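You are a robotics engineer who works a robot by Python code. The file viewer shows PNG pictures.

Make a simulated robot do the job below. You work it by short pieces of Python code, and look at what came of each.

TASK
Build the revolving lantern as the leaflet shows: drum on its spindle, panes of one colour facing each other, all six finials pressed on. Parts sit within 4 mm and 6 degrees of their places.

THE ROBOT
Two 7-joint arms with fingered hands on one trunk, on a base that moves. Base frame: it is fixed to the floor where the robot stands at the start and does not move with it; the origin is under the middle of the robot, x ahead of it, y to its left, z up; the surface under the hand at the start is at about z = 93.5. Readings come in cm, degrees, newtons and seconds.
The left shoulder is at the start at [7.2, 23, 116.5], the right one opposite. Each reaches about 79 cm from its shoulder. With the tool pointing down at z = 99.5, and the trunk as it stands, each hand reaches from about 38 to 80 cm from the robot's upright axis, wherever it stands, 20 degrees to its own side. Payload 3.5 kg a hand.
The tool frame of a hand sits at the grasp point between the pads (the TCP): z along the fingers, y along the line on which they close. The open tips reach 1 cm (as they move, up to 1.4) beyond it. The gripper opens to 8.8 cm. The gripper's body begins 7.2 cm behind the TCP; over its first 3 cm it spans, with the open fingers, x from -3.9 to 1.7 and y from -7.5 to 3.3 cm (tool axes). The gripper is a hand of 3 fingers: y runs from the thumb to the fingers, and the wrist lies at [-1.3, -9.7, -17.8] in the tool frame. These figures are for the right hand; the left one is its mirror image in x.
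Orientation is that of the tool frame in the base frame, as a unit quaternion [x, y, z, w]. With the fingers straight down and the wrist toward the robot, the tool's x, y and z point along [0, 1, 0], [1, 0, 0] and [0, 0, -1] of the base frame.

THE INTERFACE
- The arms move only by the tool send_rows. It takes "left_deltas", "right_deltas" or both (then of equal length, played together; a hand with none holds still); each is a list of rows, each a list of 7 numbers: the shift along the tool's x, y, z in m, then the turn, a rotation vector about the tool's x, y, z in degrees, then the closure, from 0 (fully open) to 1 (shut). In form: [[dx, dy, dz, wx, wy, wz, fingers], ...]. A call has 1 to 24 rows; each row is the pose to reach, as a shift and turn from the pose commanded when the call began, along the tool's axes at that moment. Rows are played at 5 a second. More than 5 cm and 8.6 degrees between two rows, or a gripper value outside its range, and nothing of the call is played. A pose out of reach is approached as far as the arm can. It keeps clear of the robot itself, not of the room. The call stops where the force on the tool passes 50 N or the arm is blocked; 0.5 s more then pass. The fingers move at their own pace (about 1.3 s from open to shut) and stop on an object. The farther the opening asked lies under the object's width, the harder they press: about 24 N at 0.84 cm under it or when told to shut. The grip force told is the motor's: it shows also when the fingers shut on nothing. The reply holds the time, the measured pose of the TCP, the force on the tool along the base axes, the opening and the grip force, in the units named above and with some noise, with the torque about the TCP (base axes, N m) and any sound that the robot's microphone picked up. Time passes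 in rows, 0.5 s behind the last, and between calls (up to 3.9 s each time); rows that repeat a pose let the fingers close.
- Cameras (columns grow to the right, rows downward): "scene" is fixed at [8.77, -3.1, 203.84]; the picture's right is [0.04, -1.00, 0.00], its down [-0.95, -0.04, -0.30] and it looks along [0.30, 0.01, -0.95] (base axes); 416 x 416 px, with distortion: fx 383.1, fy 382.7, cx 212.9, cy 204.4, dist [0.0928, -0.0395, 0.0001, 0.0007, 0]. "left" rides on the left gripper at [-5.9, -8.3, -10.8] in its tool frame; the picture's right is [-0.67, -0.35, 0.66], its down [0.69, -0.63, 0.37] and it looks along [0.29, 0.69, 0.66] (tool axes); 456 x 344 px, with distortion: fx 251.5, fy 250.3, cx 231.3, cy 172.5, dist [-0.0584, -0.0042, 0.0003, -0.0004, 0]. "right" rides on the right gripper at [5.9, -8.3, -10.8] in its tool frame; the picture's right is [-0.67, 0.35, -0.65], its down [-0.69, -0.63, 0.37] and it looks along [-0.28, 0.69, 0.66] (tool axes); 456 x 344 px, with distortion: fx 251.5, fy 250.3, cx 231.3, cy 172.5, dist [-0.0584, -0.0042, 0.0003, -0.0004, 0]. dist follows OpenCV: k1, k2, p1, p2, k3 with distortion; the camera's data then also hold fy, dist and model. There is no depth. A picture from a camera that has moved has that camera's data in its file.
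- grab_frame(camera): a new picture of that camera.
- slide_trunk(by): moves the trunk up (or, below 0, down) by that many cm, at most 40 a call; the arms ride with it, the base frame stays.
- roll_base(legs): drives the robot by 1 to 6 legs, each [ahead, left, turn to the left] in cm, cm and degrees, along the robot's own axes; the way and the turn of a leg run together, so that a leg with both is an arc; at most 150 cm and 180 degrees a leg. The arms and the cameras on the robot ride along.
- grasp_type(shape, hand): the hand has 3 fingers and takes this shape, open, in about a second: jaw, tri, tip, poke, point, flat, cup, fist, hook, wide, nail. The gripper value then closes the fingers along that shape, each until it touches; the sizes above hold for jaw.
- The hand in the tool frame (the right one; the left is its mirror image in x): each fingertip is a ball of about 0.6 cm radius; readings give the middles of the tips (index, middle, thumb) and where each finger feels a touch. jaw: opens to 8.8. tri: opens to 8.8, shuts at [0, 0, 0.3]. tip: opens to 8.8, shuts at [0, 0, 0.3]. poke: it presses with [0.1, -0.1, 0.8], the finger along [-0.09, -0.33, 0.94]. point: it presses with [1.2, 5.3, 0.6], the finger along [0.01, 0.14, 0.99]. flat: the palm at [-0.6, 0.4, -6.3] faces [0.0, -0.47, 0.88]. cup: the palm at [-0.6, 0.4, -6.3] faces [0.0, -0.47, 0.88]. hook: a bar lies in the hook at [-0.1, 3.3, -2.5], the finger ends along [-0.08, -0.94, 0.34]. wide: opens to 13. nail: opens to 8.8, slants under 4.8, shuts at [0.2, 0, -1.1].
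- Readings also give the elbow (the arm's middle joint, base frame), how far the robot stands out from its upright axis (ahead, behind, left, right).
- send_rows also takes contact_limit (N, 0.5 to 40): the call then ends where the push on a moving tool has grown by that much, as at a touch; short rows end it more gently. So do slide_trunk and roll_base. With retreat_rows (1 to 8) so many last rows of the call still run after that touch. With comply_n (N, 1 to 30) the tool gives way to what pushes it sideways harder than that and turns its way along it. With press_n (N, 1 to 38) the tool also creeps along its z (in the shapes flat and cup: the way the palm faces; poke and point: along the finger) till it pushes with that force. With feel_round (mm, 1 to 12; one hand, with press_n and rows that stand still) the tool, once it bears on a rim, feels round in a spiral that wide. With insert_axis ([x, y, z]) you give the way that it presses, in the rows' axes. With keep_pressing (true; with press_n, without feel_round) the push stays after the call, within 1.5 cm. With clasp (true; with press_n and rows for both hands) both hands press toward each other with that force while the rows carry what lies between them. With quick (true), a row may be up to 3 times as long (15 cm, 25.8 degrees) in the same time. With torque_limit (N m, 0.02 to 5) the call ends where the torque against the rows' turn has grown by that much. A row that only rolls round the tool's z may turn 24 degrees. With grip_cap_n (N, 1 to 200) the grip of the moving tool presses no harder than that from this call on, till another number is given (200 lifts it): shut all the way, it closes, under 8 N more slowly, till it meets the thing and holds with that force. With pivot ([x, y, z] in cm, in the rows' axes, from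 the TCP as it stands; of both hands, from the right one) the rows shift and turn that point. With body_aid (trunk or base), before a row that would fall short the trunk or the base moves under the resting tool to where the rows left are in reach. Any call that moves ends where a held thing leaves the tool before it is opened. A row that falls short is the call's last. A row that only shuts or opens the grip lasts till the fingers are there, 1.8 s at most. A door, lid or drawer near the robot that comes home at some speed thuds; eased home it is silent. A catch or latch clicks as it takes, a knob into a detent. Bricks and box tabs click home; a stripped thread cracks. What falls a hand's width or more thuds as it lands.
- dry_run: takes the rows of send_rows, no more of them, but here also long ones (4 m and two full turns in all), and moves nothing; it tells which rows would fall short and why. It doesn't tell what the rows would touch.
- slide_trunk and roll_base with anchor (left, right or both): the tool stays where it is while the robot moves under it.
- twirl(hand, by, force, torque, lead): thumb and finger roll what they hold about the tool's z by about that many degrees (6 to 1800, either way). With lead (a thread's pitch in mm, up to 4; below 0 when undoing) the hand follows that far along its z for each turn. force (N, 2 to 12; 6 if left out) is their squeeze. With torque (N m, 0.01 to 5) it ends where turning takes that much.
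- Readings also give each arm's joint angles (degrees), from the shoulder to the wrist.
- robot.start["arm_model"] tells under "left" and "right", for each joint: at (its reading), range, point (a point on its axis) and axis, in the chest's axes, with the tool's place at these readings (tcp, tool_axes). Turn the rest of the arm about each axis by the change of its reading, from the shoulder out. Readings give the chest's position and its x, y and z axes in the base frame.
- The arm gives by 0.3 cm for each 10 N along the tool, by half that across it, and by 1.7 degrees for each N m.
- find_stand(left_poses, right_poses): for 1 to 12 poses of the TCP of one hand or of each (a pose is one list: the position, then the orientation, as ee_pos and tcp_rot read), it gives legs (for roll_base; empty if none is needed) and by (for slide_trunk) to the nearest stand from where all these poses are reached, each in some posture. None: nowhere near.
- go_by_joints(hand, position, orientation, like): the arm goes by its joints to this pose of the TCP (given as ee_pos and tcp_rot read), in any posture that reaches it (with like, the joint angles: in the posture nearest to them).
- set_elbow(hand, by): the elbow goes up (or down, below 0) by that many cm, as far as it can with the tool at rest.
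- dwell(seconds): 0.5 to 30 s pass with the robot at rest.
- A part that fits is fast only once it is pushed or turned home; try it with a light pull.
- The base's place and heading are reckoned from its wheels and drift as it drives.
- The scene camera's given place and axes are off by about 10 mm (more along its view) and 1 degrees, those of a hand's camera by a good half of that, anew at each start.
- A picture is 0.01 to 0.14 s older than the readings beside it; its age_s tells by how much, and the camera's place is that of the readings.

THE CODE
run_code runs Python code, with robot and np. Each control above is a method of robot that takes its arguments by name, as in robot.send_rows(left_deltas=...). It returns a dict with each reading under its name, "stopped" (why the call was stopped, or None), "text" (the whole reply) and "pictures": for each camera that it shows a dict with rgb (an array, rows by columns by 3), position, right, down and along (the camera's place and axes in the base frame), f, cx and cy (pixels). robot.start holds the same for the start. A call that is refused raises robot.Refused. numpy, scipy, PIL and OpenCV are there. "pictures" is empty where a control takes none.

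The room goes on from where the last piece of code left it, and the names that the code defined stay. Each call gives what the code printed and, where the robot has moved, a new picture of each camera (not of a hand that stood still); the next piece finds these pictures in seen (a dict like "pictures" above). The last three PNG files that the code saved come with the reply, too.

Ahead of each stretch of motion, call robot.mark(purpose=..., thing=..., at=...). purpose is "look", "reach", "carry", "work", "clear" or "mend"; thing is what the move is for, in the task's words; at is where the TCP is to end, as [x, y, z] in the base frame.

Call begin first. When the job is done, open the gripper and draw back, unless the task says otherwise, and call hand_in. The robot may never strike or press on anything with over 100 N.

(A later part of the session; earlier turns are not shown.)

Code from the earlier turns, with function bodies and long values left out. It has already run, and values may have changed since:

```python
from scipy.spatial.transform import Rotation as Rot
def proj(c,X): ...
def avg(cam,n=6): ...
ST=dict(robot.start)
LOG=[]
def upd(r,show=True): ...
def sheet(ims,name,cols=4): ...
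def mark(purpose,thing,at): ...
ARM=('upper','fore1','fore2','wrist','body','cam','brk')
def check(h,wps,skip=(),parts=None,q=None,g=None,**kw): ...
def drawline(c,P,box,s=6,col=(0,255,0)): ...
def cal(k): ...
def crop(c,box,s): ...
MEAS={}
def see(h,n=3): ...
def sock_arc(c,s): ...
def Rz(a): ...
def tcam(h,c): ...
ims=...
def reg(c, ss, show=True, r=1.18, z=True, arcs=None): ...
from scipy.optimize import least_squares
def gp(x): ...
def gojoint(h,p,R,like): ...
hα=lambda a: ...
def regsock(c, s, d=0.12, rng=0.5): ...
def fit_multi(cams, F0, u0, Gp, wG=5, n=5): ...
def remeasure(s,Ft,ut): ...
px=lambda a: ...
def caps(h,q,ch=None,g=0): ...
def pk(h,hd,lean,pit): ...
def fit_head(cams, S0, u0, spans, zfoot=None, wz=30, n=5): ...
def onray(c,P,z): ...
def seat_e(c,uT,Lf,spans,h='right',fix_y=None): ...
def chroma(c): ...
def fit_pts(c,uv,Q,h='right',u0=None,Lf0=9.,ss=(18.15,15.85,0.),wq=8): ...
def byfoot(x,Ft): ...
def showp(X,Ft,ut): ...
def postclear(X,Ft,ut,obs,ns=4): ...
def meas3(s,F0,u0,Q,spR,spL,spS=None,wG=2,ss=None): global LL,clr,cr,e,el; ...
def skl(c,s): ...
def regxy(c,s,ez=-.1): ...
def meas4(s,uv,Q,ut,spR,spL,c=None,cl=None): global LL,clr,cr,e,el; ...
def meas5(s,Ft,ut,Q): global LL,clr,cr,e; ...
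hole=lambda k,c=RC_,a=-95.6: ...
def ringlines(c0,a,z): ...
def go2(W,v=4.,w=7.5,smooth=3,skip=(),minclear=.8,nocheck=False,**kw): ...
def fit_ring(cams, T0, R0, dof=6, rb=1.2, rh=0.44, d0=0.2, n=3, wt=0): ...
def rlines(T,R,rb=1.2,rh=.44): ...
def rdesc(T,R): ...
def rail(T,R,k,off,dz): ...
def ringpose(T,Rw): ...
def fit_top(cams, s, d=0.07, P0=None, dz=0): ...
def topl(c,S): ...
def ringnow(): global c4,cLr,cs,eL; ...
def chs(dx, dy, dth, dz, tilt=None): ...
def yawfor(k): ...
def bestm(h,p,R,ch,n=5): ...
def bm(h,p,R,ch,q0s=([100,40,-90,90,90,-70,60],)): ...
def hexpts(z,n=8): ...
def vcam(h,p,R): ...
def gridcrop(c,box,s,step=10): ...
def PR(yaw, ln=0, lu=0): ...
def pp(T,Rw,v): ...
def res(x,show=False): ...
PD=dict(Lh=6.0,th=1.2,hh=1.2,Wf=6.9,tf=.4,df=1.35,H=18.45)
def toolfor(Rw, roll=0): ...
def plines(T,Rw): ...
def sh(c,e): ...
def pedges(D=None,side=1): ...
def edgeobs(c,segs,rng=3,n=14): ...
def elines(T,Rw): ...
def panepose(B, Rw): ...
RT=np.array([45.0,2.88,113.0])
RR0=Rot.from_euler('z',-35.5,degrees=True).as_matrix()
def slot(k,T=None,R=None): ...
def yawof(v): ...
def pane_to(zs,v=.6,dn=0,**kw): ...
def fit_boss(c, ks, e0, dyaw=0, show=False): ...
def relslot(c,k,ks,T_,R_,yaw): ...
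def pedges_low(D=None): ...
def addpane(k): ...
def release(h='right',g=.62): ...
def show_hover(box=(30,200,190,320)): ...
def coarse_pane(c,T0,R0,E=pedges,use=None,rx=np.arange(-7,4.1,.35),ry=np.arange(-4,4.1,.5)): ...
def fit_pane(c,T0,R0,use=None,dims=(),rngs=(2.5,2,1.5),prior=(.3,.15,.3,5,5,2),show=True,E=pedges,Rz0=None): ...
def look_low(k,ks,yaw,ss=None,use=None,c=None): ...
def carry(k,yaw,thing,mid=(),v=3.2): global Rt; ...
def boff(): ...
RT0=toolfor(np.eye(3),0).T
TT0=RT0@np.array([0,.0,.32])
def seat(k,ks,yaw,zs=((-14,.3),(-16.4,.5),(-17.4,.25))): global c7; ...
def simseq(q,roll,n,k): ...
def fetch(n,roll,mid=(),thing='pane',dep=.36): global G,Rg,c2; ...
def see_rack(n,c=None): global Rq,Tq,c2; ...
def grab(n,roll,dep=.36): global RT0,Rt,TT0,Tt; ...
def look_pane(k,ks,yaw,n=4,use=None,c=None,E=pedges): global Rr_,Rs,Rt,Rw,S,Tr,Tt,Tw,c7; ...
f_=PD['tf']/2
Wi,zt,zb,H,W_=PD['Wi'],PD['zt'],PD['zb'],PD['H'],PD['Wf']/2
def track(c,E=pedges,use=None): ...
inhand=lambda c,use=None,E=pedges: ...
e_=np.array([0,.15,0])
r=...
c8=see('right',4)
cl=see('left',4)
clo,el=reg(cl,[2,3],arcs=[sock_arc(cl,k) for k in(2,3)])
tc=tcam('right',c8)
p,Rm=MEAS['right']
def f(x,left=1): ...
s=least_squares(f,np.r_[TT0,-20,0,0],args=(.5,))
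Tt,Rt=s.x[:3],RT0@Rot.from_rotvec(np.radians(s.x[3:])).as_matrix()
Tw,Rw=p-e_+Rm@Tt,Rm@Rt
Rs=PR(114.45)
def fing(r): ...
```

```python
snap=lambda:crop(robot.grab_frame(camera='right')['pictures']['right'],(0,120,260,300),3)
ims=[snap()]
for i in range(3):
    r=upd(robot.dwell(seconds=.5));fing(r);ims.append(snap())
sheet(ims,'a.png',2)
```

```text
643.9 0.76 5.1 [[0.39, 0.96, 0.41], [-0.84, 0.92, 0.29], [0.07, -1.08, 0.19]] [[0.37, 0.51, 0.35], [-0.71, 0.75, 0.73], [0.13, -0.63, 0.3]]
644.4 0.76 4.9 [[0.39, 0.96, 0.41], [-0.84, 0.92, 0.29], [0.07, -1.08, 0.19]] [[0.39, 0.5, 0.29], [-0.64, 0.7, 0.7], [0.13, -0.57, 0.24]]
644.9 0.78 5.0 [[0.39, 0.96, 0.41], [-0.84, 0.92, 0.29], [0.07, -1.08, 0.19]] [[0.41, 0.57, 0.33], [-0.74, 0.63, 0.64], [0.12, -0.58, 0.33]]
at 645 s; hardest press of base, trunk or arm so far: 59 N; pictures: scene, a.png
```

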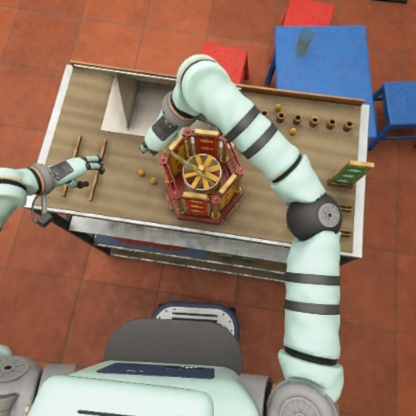

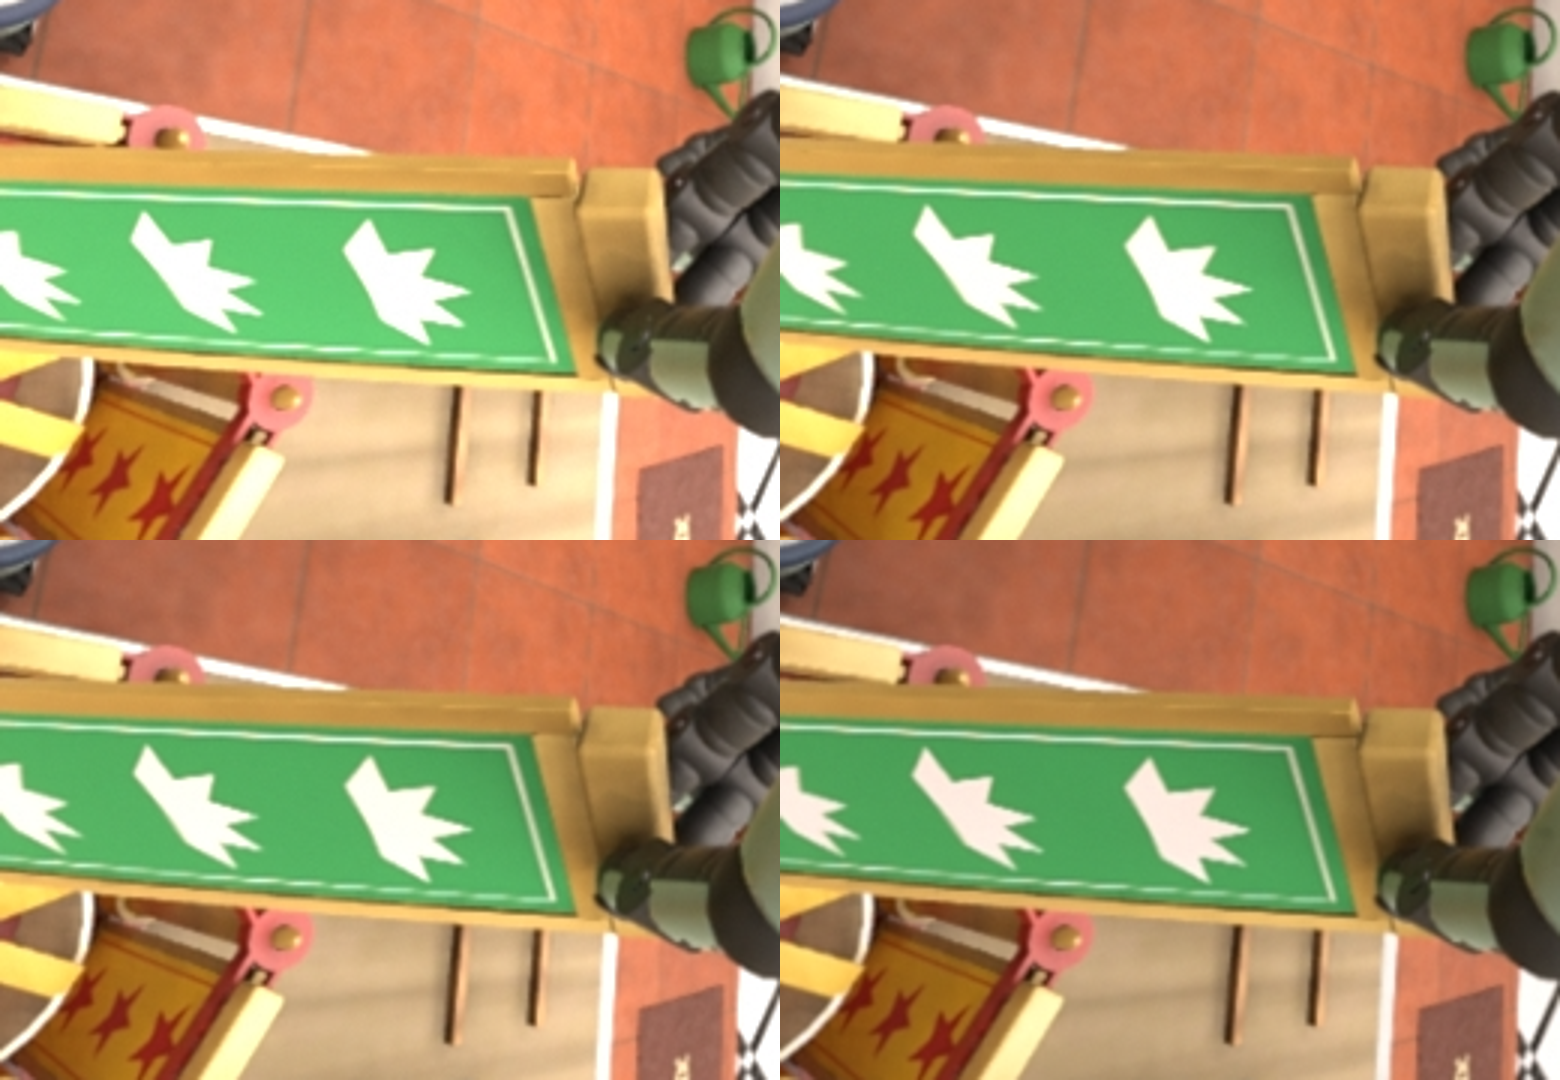

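```python
c8=see('right',4);cl=see('left',4);clo,el=reg(cl,[2,3],arcs=[sock_arc(cl,k) for k in(2,3)])
tc=tcam('right',c8);p,Rm=MEAS['right']
k3=lambda a,b:((a-780)/3-.5,120+(b-540)/3-.5)
def f(x):
    T=x[:3];R=RT0@Rot.from_rotvec(np.radians(x[3:])).as_matrix();o=[]
    for v,uv in (((Wi,-.1,-zt),k3(1311,736)),((-Wi,-.1,-zt),k3(1358,916)),((3.0,.55,-.04),k3(1440,710)),((3.0,-.58,-1.2),k3(1360,745))): o+=list(proj(tc,pp(T,R,v))[0]-uv)
    for u,n,uv in((Wi,-.2,k3(781,715)),(-Wi,0,k3(781,874)),(-W_,-.2,k3(900,898))):
        U=proj(tc,[pp(T,R,(u,n,-z)) for z in np.linspace(3,18.4,200)]);o.append(np.interp(uv[0],U[::-1,0],U[::-1,1])-uv[1])
    return np.r_[o,(T-[0,.05,-.05])/.15]
s=least_squares(f,np.r_[TT0,-14,-20,0]);print(s.x.round(2),s.fun.round(1))
Tt,Rt,_=fit_pane(tc,s.x[:3],RT0@Rot.from_rotvec(np.radians(s.x[3:])).as_matrix(),prior=(.2,.06,.15,3,3,3),use=['pl','pr','pt','ol','or','ht','hn']);print(Tt,Rot.from_matrix(RT0.T@Rt).as_rotvec(degrees=True))
Tw,Rw=p-e_+Rm@Tt,Rm@Rt;print('top',Rs.T@(Tw-slot(2)),'bottom corners',[(Rs.T@(pp(Tw,Rw,(u,0,-H))-slot(2))).round(2) for u in(3.45,-3.45)],yawof(Rw[:,1]))
print('touch in pane',((np.array(ST['right_touch'])-Tt)@Rt).round(2).tolist())
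drawline(tc,elines(Tt,Rt),(0,140,260,280),7).save('a.png');drawline(clo,plines(Tw,Rw),(130,0,400,160),6).save('b.png')
S=slot(2)+[-.05,.15,0];Rs=PR(114.6);W=[(*panepose(S+[0,0,z],Rs),1.) for z in (1.2,-12,-15,-17)];print(W[0][1].round(2))
q=np.array(ST['right_joint angles'])
for w_ in W: q,_,_=check('right',[w_],q=q,w=2.5,parts=ARM)
```

```text
reg [-0.14  0.25  0.11] 23.6
[ -0.07   0.01  -0.02 -15.52 -24.31  -4.34] [ 0.7 -1.4 -0.1  0.2 -0.6 -1.3 -0.   2.   0.2 -0.9  0.8 -0.5 -0.2  0.2]
  fit [ 0.03 -0.08  0.05  1.17  1.36  1.62] {'pl': (9, -0.1), 'pr': (14, 0.1), 'pt': (14, -0.4), 'ol': (9, -0.2), 'or': (4, -1.0), 'ht': (14, 0.7), 'hn': (14, -0.5)}
[-0.1  -0.05 -0.09] [-14.64 -22.76  -2.69]
top [-0.02 -0.01 19.35] bottom corners [array([ 7.62, -8.95,  4.72]), array([ 1.57, -7.03,  2.01])] 140.0055303278221
touch in pane [[0.09, 0.77, -0.48], [-0.96, 0.69, 0.08], [-0.12, -0.39, -0.58]]
[[-0.74 -0.41  0.54]
 [-0.15  0.88  0.46]
 [-0.66  0.26 -0.71]]
check right rows 17 ikerr 0.02 margin 16 dq 3 clear (np.float64(17.5), 'cam', 'q4') q [ 72.  39. -42.  95. 114. -60. -47.] elbow [ 23. -28. 132.]
check right rows 6 ikerr 0.02 margin 48 dq 4 clear (np.float64(4.5), 'cam', 'q4') q [ 56.  34. -45.  95. 105. -52. -59.] elbow [ 20. -28. 123.]
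check right rows 3 ikerr 0.01 margin 49 dq 1 clear (np.float64(1.6), 'cam', 'q4') q [ 53.  33. -46.  94. 103. -51. -63.] elbow [ 19. -28. 122.]
check right rows 3 ikerr 0.01 margin 51 dq 1 clear (np.float64(-0.0), 'cam', 'q4') q [ 51.  32. -46.  92. 103. -50. -66.] elbow [ 19. -27. 120.]
at 645 s; hardest press of base, trunk or arm so far: 59 N; pictures: a.png, b.png
```

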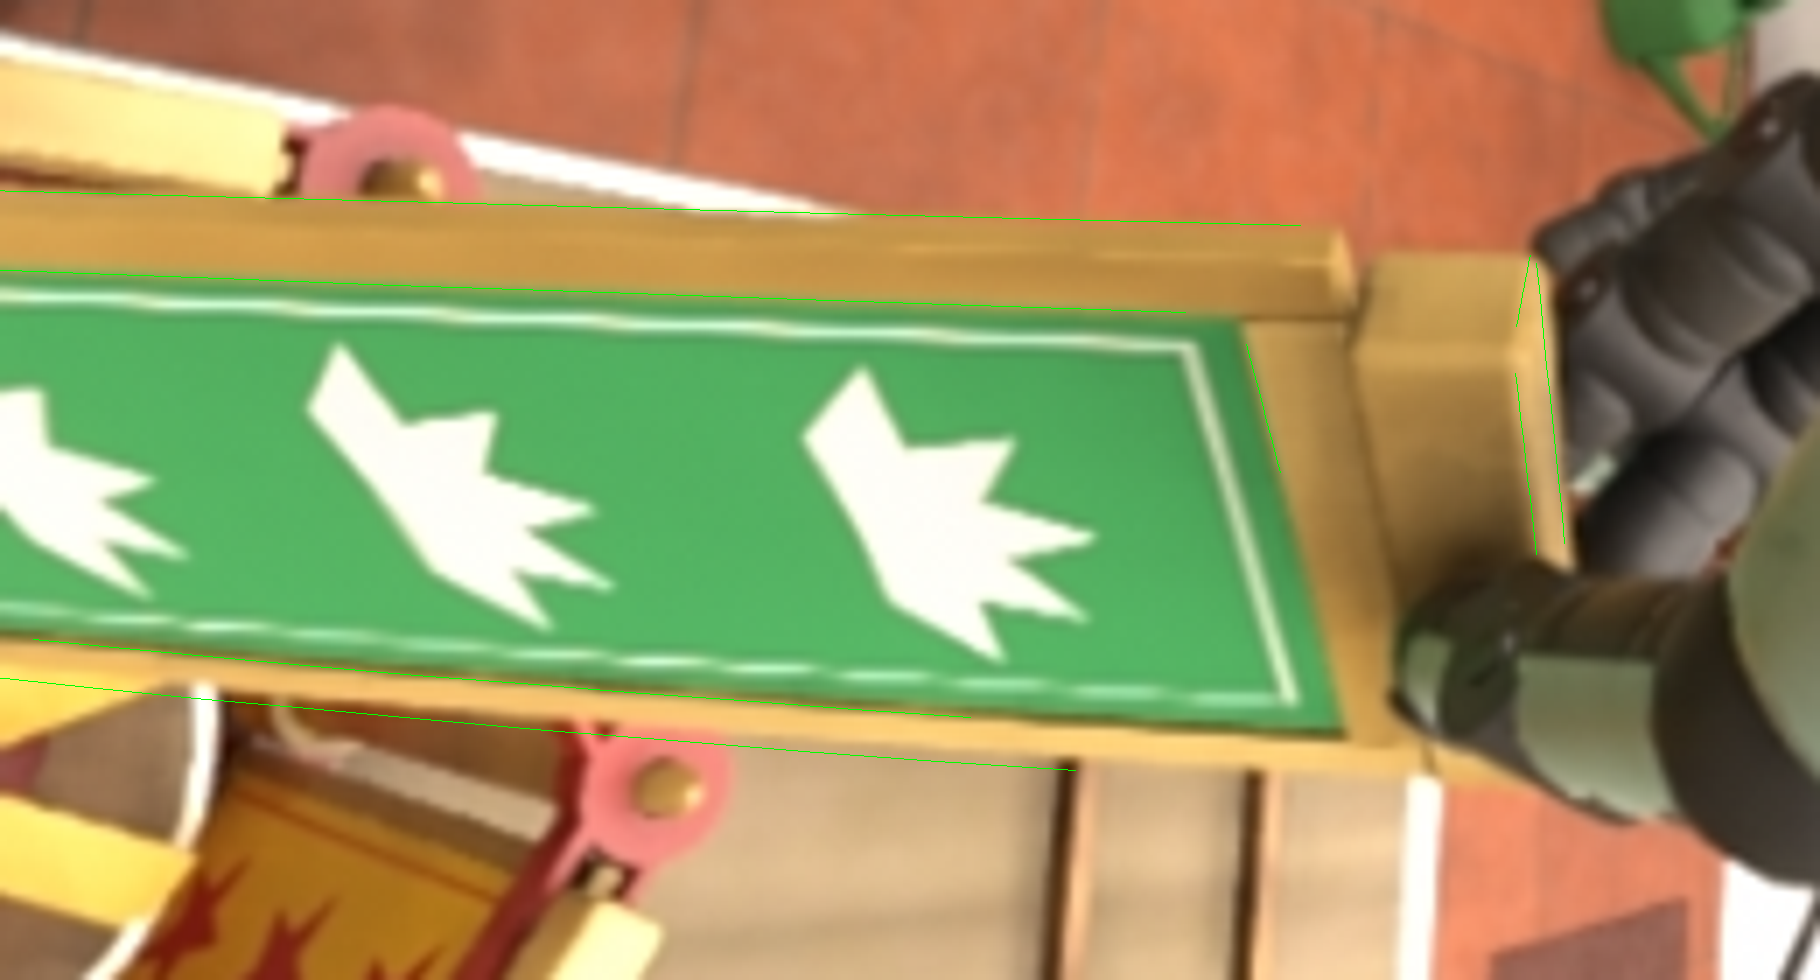

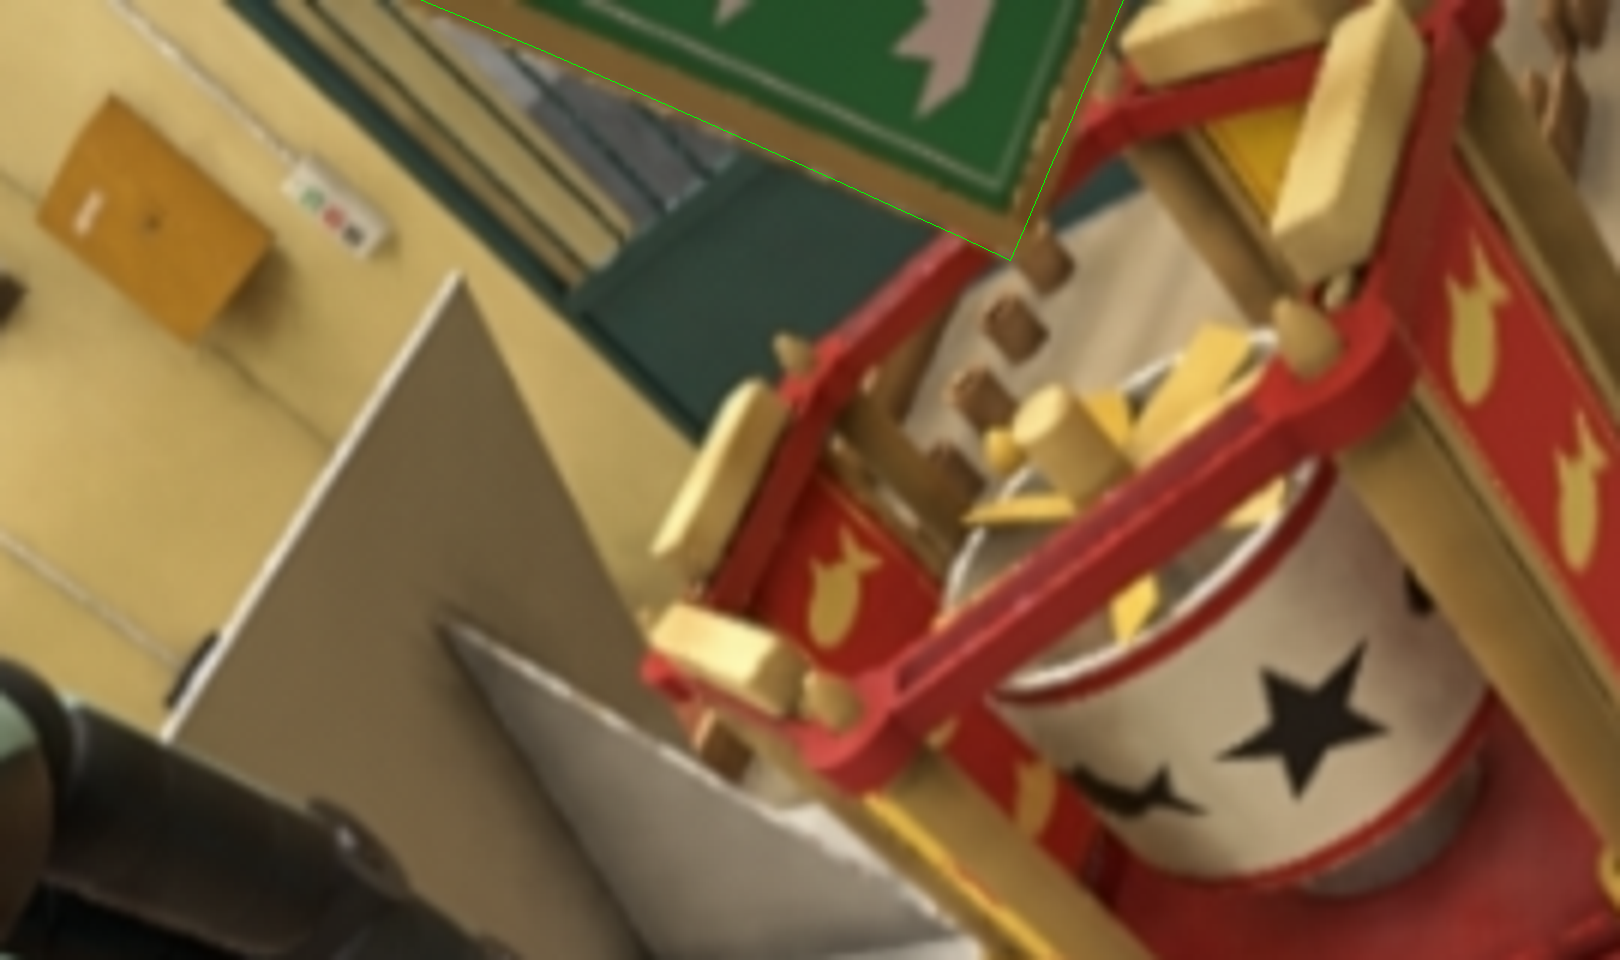

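```python
mark('mend','green pane',W[0][0])
r=pane_to([(1.5,.4)],w=1.7);fing(r)
def bedges(D=None):
    # seen from the left hand's camera (the pane's +n face)
    D=D or PD;W,f,Wi,H,zb=D['Wf']/2,D['tf']/2,D['Wi'],D['H'],D['zb']
    return {'pl':((Wi,f,-12),(Wi,f,-zb+.3),1),'pr':((-Wi,0,-10),(-Wi,0,-zb+.3),1),'pb':((Wi-.5,0,-zb),(-Wi+.3,0,-zb),1),'or':((-W,f,-10),(-W,f,-H+.3),.6),'ob':((W-.2,f,-H),(-W+.2,f,-H),.6)}
c8=see('right',4);cl=see('left',4);clo,el=reg(cl,[2,3],arcs=[sock_arc(cl,k) for k in(2,3)]);tc=tcam('right',c8);p,Rm=MEAS['right']
Tt,Rt,_=fit_pane(tc,Tt,Rt,prior=(.2,.06,.15,3,3,3),use=['pl','pr','pt','ol','or','ht','hn'],rngs=(5,3,2,1.5));print(Tt,Rot.from_matrix(RT0.T@Rt).as_rotvec(degrees=True))
Tw,Rw=p-e_+Rm@Tt,Rm@Rt;print('top',Rs.T@(Tw-slot(2)),'bottom corners',[(Rs.T@(pp(Tw,Rw,(u,0,-H))-slot(2))).round(2) for u in(3.45,-3.45)],yawof(Rw[:,1]))
drawline(tc,elines(Tt,Rt),(0,140,260,320),6).save('a.png');drawline(clo,plines(Tw,Rw)+rlines(RT,RR0),(190,0,400,150),8).save('b.png')
```

```text
plan 24 rows, clear (np.float64(17.3), 'fing2', 'q3') margin 18 dq 2
 t 650.1 stop: - | at [ 41.27  10.88 132.88] err [-0.04 -0.1   0.05] F [0.3, -0.9, -0.4] open 0.82 gf 5.1 touch [[0.38, 0.43, 0.28], [-0.66, 0.7, 0.69], [0.07, -0.63, 0.31]]
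650.1 0.82 5.1 [[0.39, 0.96, 0.41], [-0.84, 0.92, 0.29], [-0.09, -1.08, 0.23]] [[0.38, 0.43, 0.28], [-0.66, 0.7, 0.69], [0.07, -0.63, 0.31]]
  reg [-0.1   0.19  0.02] 24.9
  fit [ 0.04 -0.07  0.05 -1.21 -1.13 -1.43] {'pl': (9, 0.0), 'pr': (13, 0.1), 'pt': (14, -0.4), 'ol': (9, -0.0), 'or': (1, -1.1), 'ht': (12, 0.7), 'hn': (14, 0.1)}
[-0.12 -0.1  -0.16] [-15.58 -24.05  -4.19]
top [ 0.16 -0.12 20.05] bottom corners [array([ 4.  , -0.56,  1.68]), array([-2.9 , -0.37,  1.53])] 116.20400732752084
at 650 s; hardest press of base, trunk or arm so far: 59 N; pictures: scene, right, a.png, b.png
```

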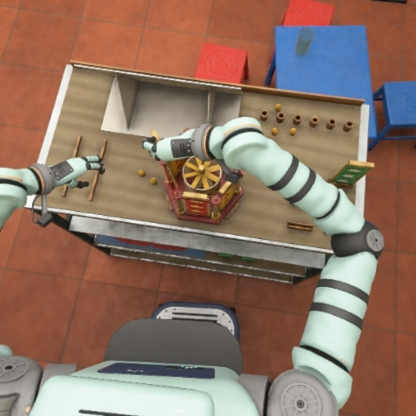

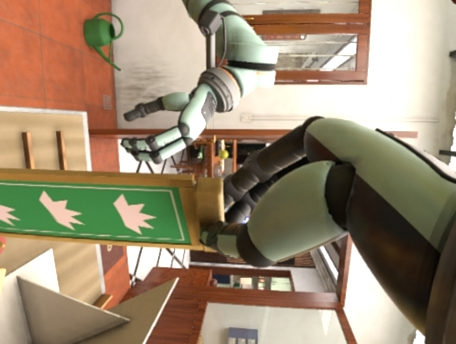

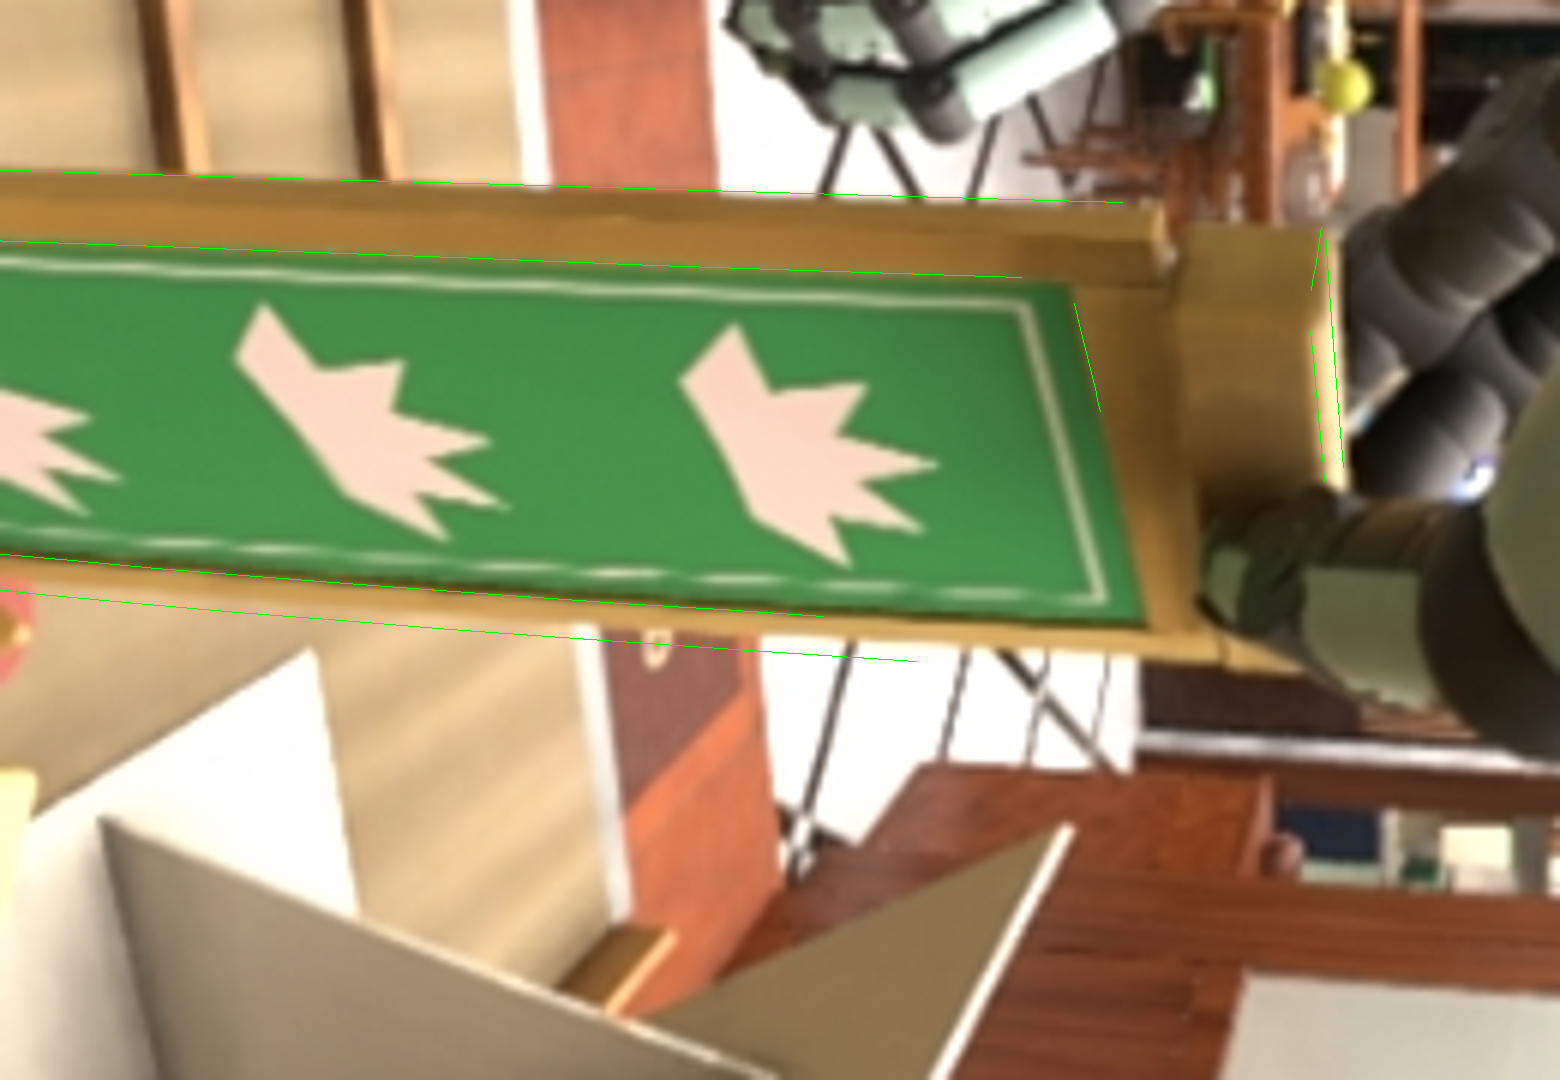

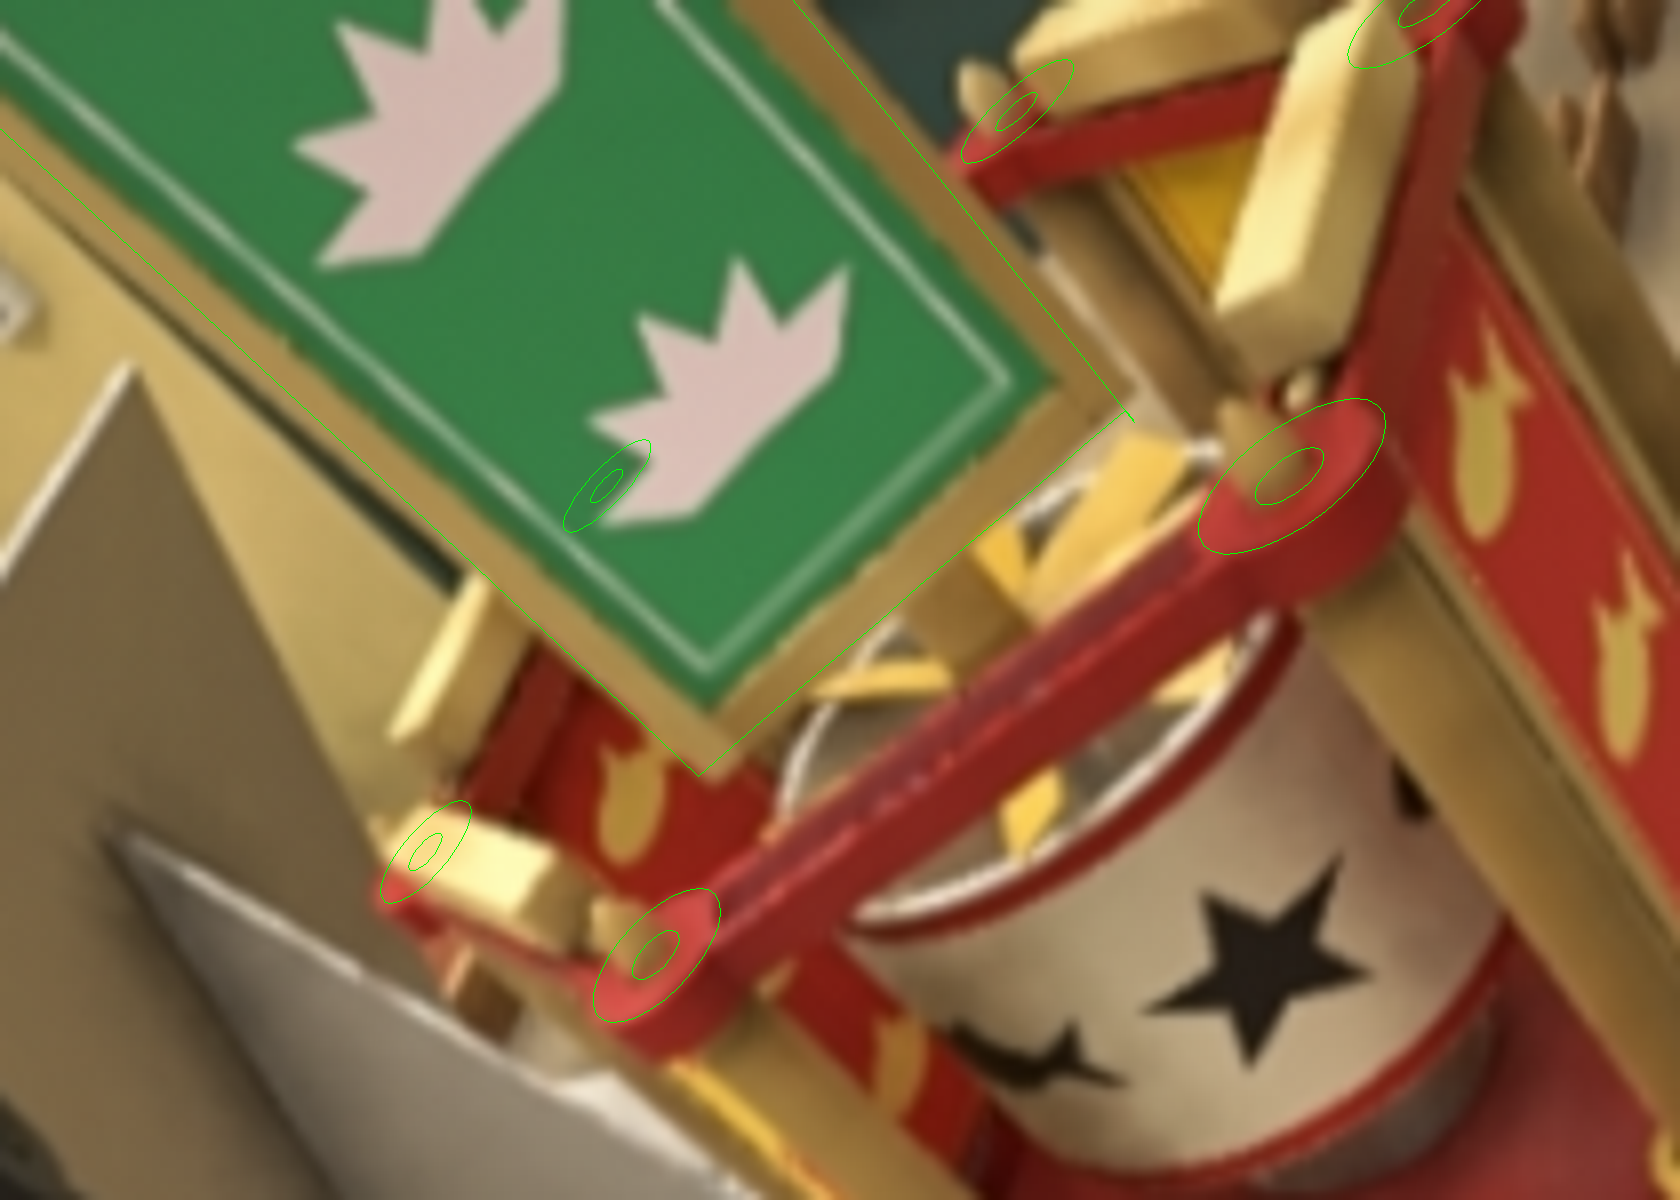

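```python
def fit_joint(cams,T0,R0,prior=(.2,.15,.12,3,3,3),rngs=(3.5,2.5,1.5)):
    # cams: (camera in true coordinates, edges, use, weight)
    x=np.zeros(6)
    def st(x): return T0+R0@x[:3],R0@Rot.from_rotvec(np.radians(x[3:])).as_matrix()
    def segs(x,E,use): T,R=st(x);return {k:(pp(T,R,a),pp(T,R,b),w) for k,(a,b,w) in E().items() if use is None or k in use}
    for rg in rngs:
        OB=[edgeobs(c,segs(x,E,u),rg) for c,E,u,w in cams]
        def f(x):
            o=[]
            for (c,E,u,w),ob in zip(cams,OB):
                S_=segs(x,E,u);X=[S_[a[0]][0]+a[1]*(S_[a[0]][1]-S_[a[0]][0]) for a in ob];r=np.array([a[4] for a in ob])*np.sum((proj(c,X)-[a[2] for a in ob])*np.array([a[3] for a in ob]),1);o+=list(w*r/(1+(r/.5)**2)**.25)
            return np.r_[o,.6*x/prior]
        s=least_squares(f,x);x=s.x
    print('  joint',x.round(2),'rms %.2f'%np.sqrt(np.mean(s.fun**2)));return st(x)
def ring_l(cl):
    T,R,s=fit_boss(cl,[2,3],np.array([-.15,.25,.05]),.2);e=slot(2,T,R)-slot(2);return sh(cl,e),e
def joint_look(k=2,low=False,c=None):
    global c8,cl,clo,Tt,Rt,Tw,Rw,S,Rs
    if c is None: c8=see('right',4);cl=see('left',4)
    clo,el=reg(cl,[2,3],arcs=[sock_arc(cl,j) for j in(2,3)],show=False);p,Rm=MEAS['right'];Rs=PR(114.5)
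    Tt_,Rt_,_=fit_pane(tcam('right',c8),Tt,Rt,prior=(.1,.05,.1,3,3,3),use=['pl','pr','pt','ol','ht','hn'],rngs=(4,3,2),show=False) if not low else (Tt,Rt,0)
    Tw,Rw=fit_joint([(sh(c8,e_),pedges,['pl','pr','pt','ol','ht','hn'] if not low else ['pt','ht','hn'],.5),(clo,bedges,None,1)],p-e_+Rm@Tt_,Rm@Rt_)
    Tt,Rt=Rm.T@(Tw+e_-p),Rm.T@Rw;S=slot(k)+e_
    print('  in hand',Tt.round(2),Rot.from_matrix(RT0.T@Rt).as_rotvec(degrees=True).round(1),'top',(Rs.T@(Tw-slot(k))).round(2),'corners',[(Rs.T@(pp(Tw,Rw,(u,0,-H))-slot(k))).round(2) for u in(3.45,-3.45)],'yaw %.1f'%yawof(Rw[:,1]))
    drawline(clo,[np.linspace(pp(Tw,Rw,a),pp(Tw,Rw,b),10) for a,b,w in bedges().values()],(190,0,420,210),7).save('b.png')
joint_look(c=1);print(ring_l(cl)[1])
cs=cal('S');cs['rgb']=avg('scene',8)['rgb'];sheet([crop(cs,(145,135,200,205),15),drawline(cs,plines(Tw,Rw)[6:10]+rlines(RT,RR0),(145,135,200,205),15)],'a.png',2)
```

```text
joint [-0.31  0.25  0.15 -0.93 -1.16  0.29] rms 0.27
  in hand [-0.38  0.15 -0.05] [-16.6 -25.3  -4.2] top [-0.11  0.1  20.2 ] corners [array([ 4.14, -0.67,  1.94]), array([-2.75, -0.48,  1.63])] yaw 116.2
[ 0.08  0.15 -0.  ]
at 650 s; hardest press of base, trunk or arm so far: 59 N; pictures: b.png, a.png
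```

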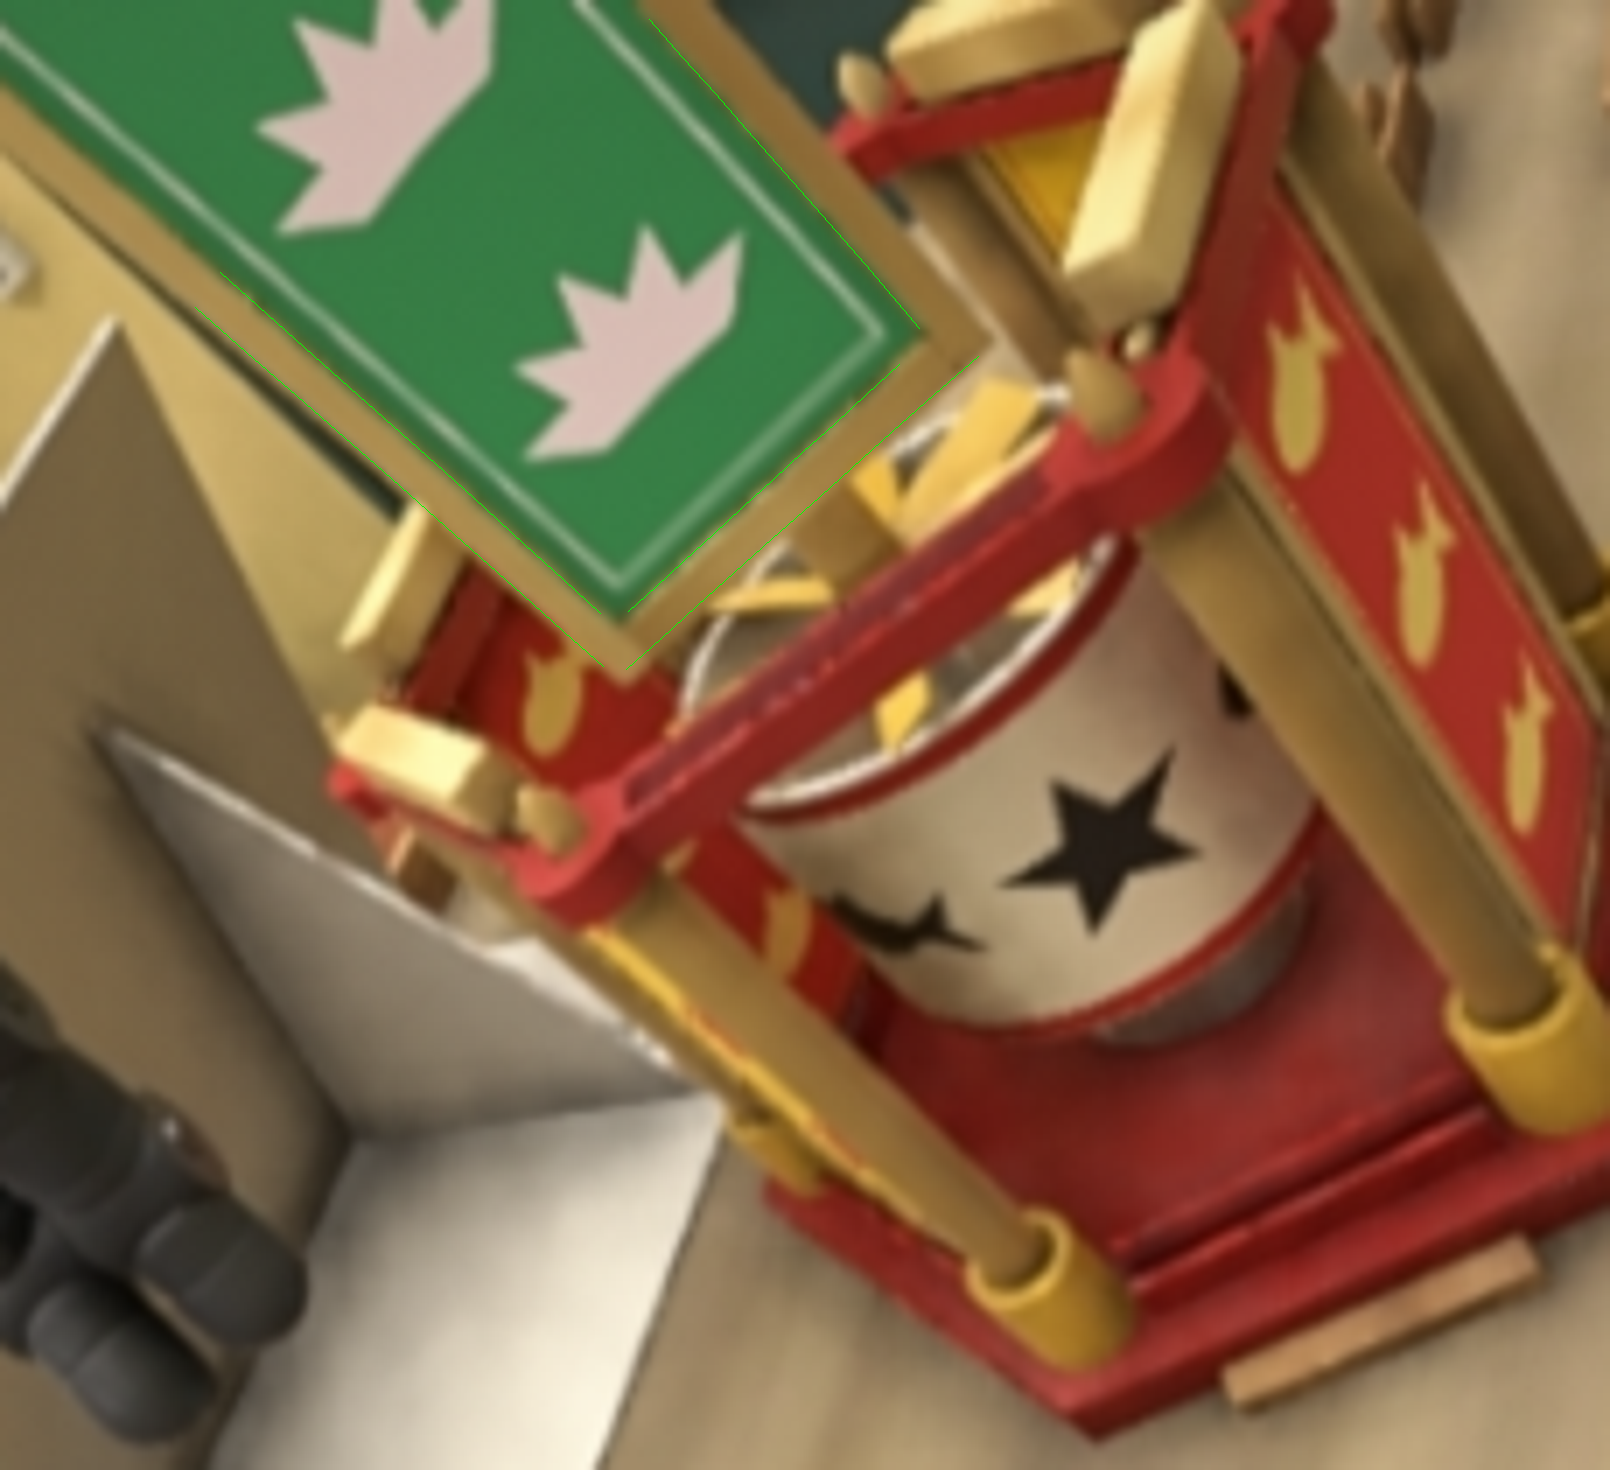

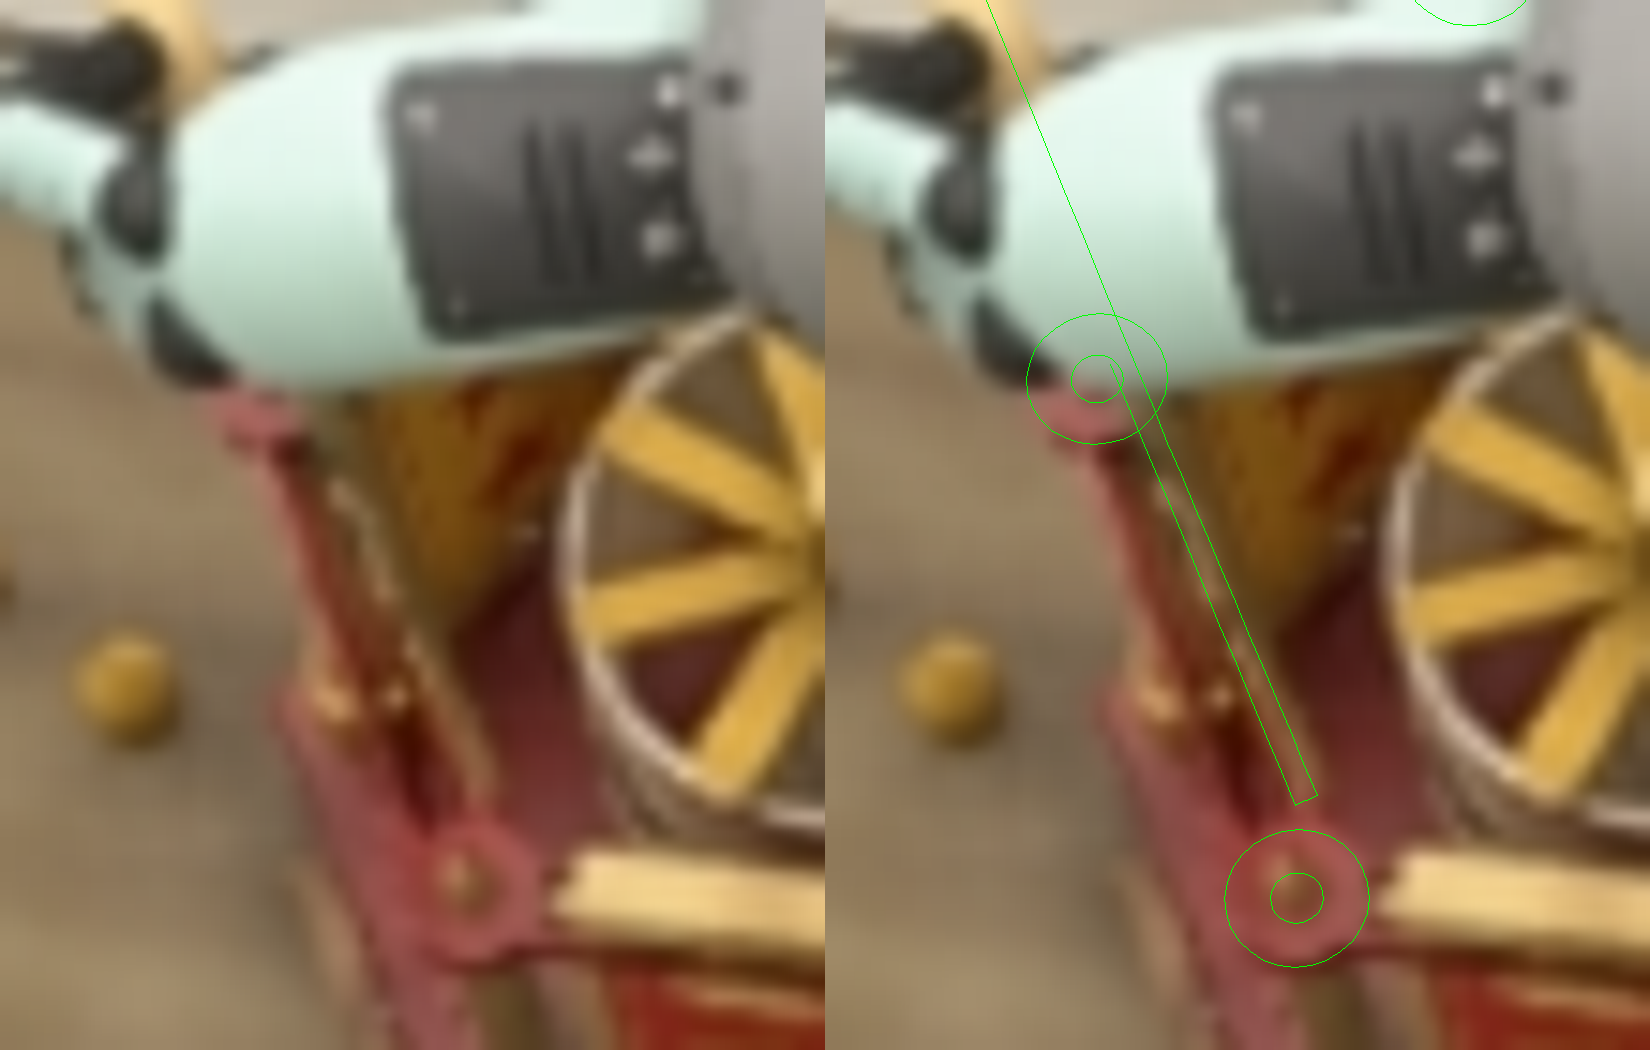

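```python
Tt=Tt+Rt@np.array([0,0,-.1])
r=pane_to([(1.2,.25),(.5,.25)],w=1.,contact_limit=2);fing(r)
joint_look()
def scene_edge():
    cs=cal('S');cs['rgb']=avg('scene',8)['rgb'];sheet([crop(cs,(145,145,200,215),14),drawline(cs,plines(Tw,Rw)[6:10]+rlines(RT,RR0),(145,145,200,215),14)],'a.png',2)
scene_edge()
```

```text
plan 9 rows, clear (np.float64(15.9), 'cam', 'q4') margin 46 dq 1
 t 652.4 stop: - | at [ 41.22  10.84 131.59] err [ 0.    0.07 -0.12] F [-0.1, -0.1, -1.2] open 0.65 gf 5.9 touch [[0.43, 0.54, 0.31], [-0.63, 0.68, 0.71], [0.08, -0.7, 0.32]]
652.4 0.65 5.9 [[0.39, 0.96, 0.41], [-0.84, 0.92, 0.29], [0.03, -1.08, 0.36]] [[0.43, 0.54, 0.31], [-0.63, 0.68, 0.71], [0.08, -0.7, 0.32]]
  joint [ 0.29 -0.33 -0.03  2.87  0.76 -3.21] rms 0.33
  in hand [-0.1  -0.23 -0.2 ] [-13.6 -27.2  -7.4] top [ 0.28 -0.27 18.73] corners [array([4.11, 0.22, 0.36]), array([-2.77,  0.69,  0.23])] yaw 118.4
at 652 s; hardest press of base, trunk or arm so far: 59 N; pictures: scene, right, b.png, a.png
```

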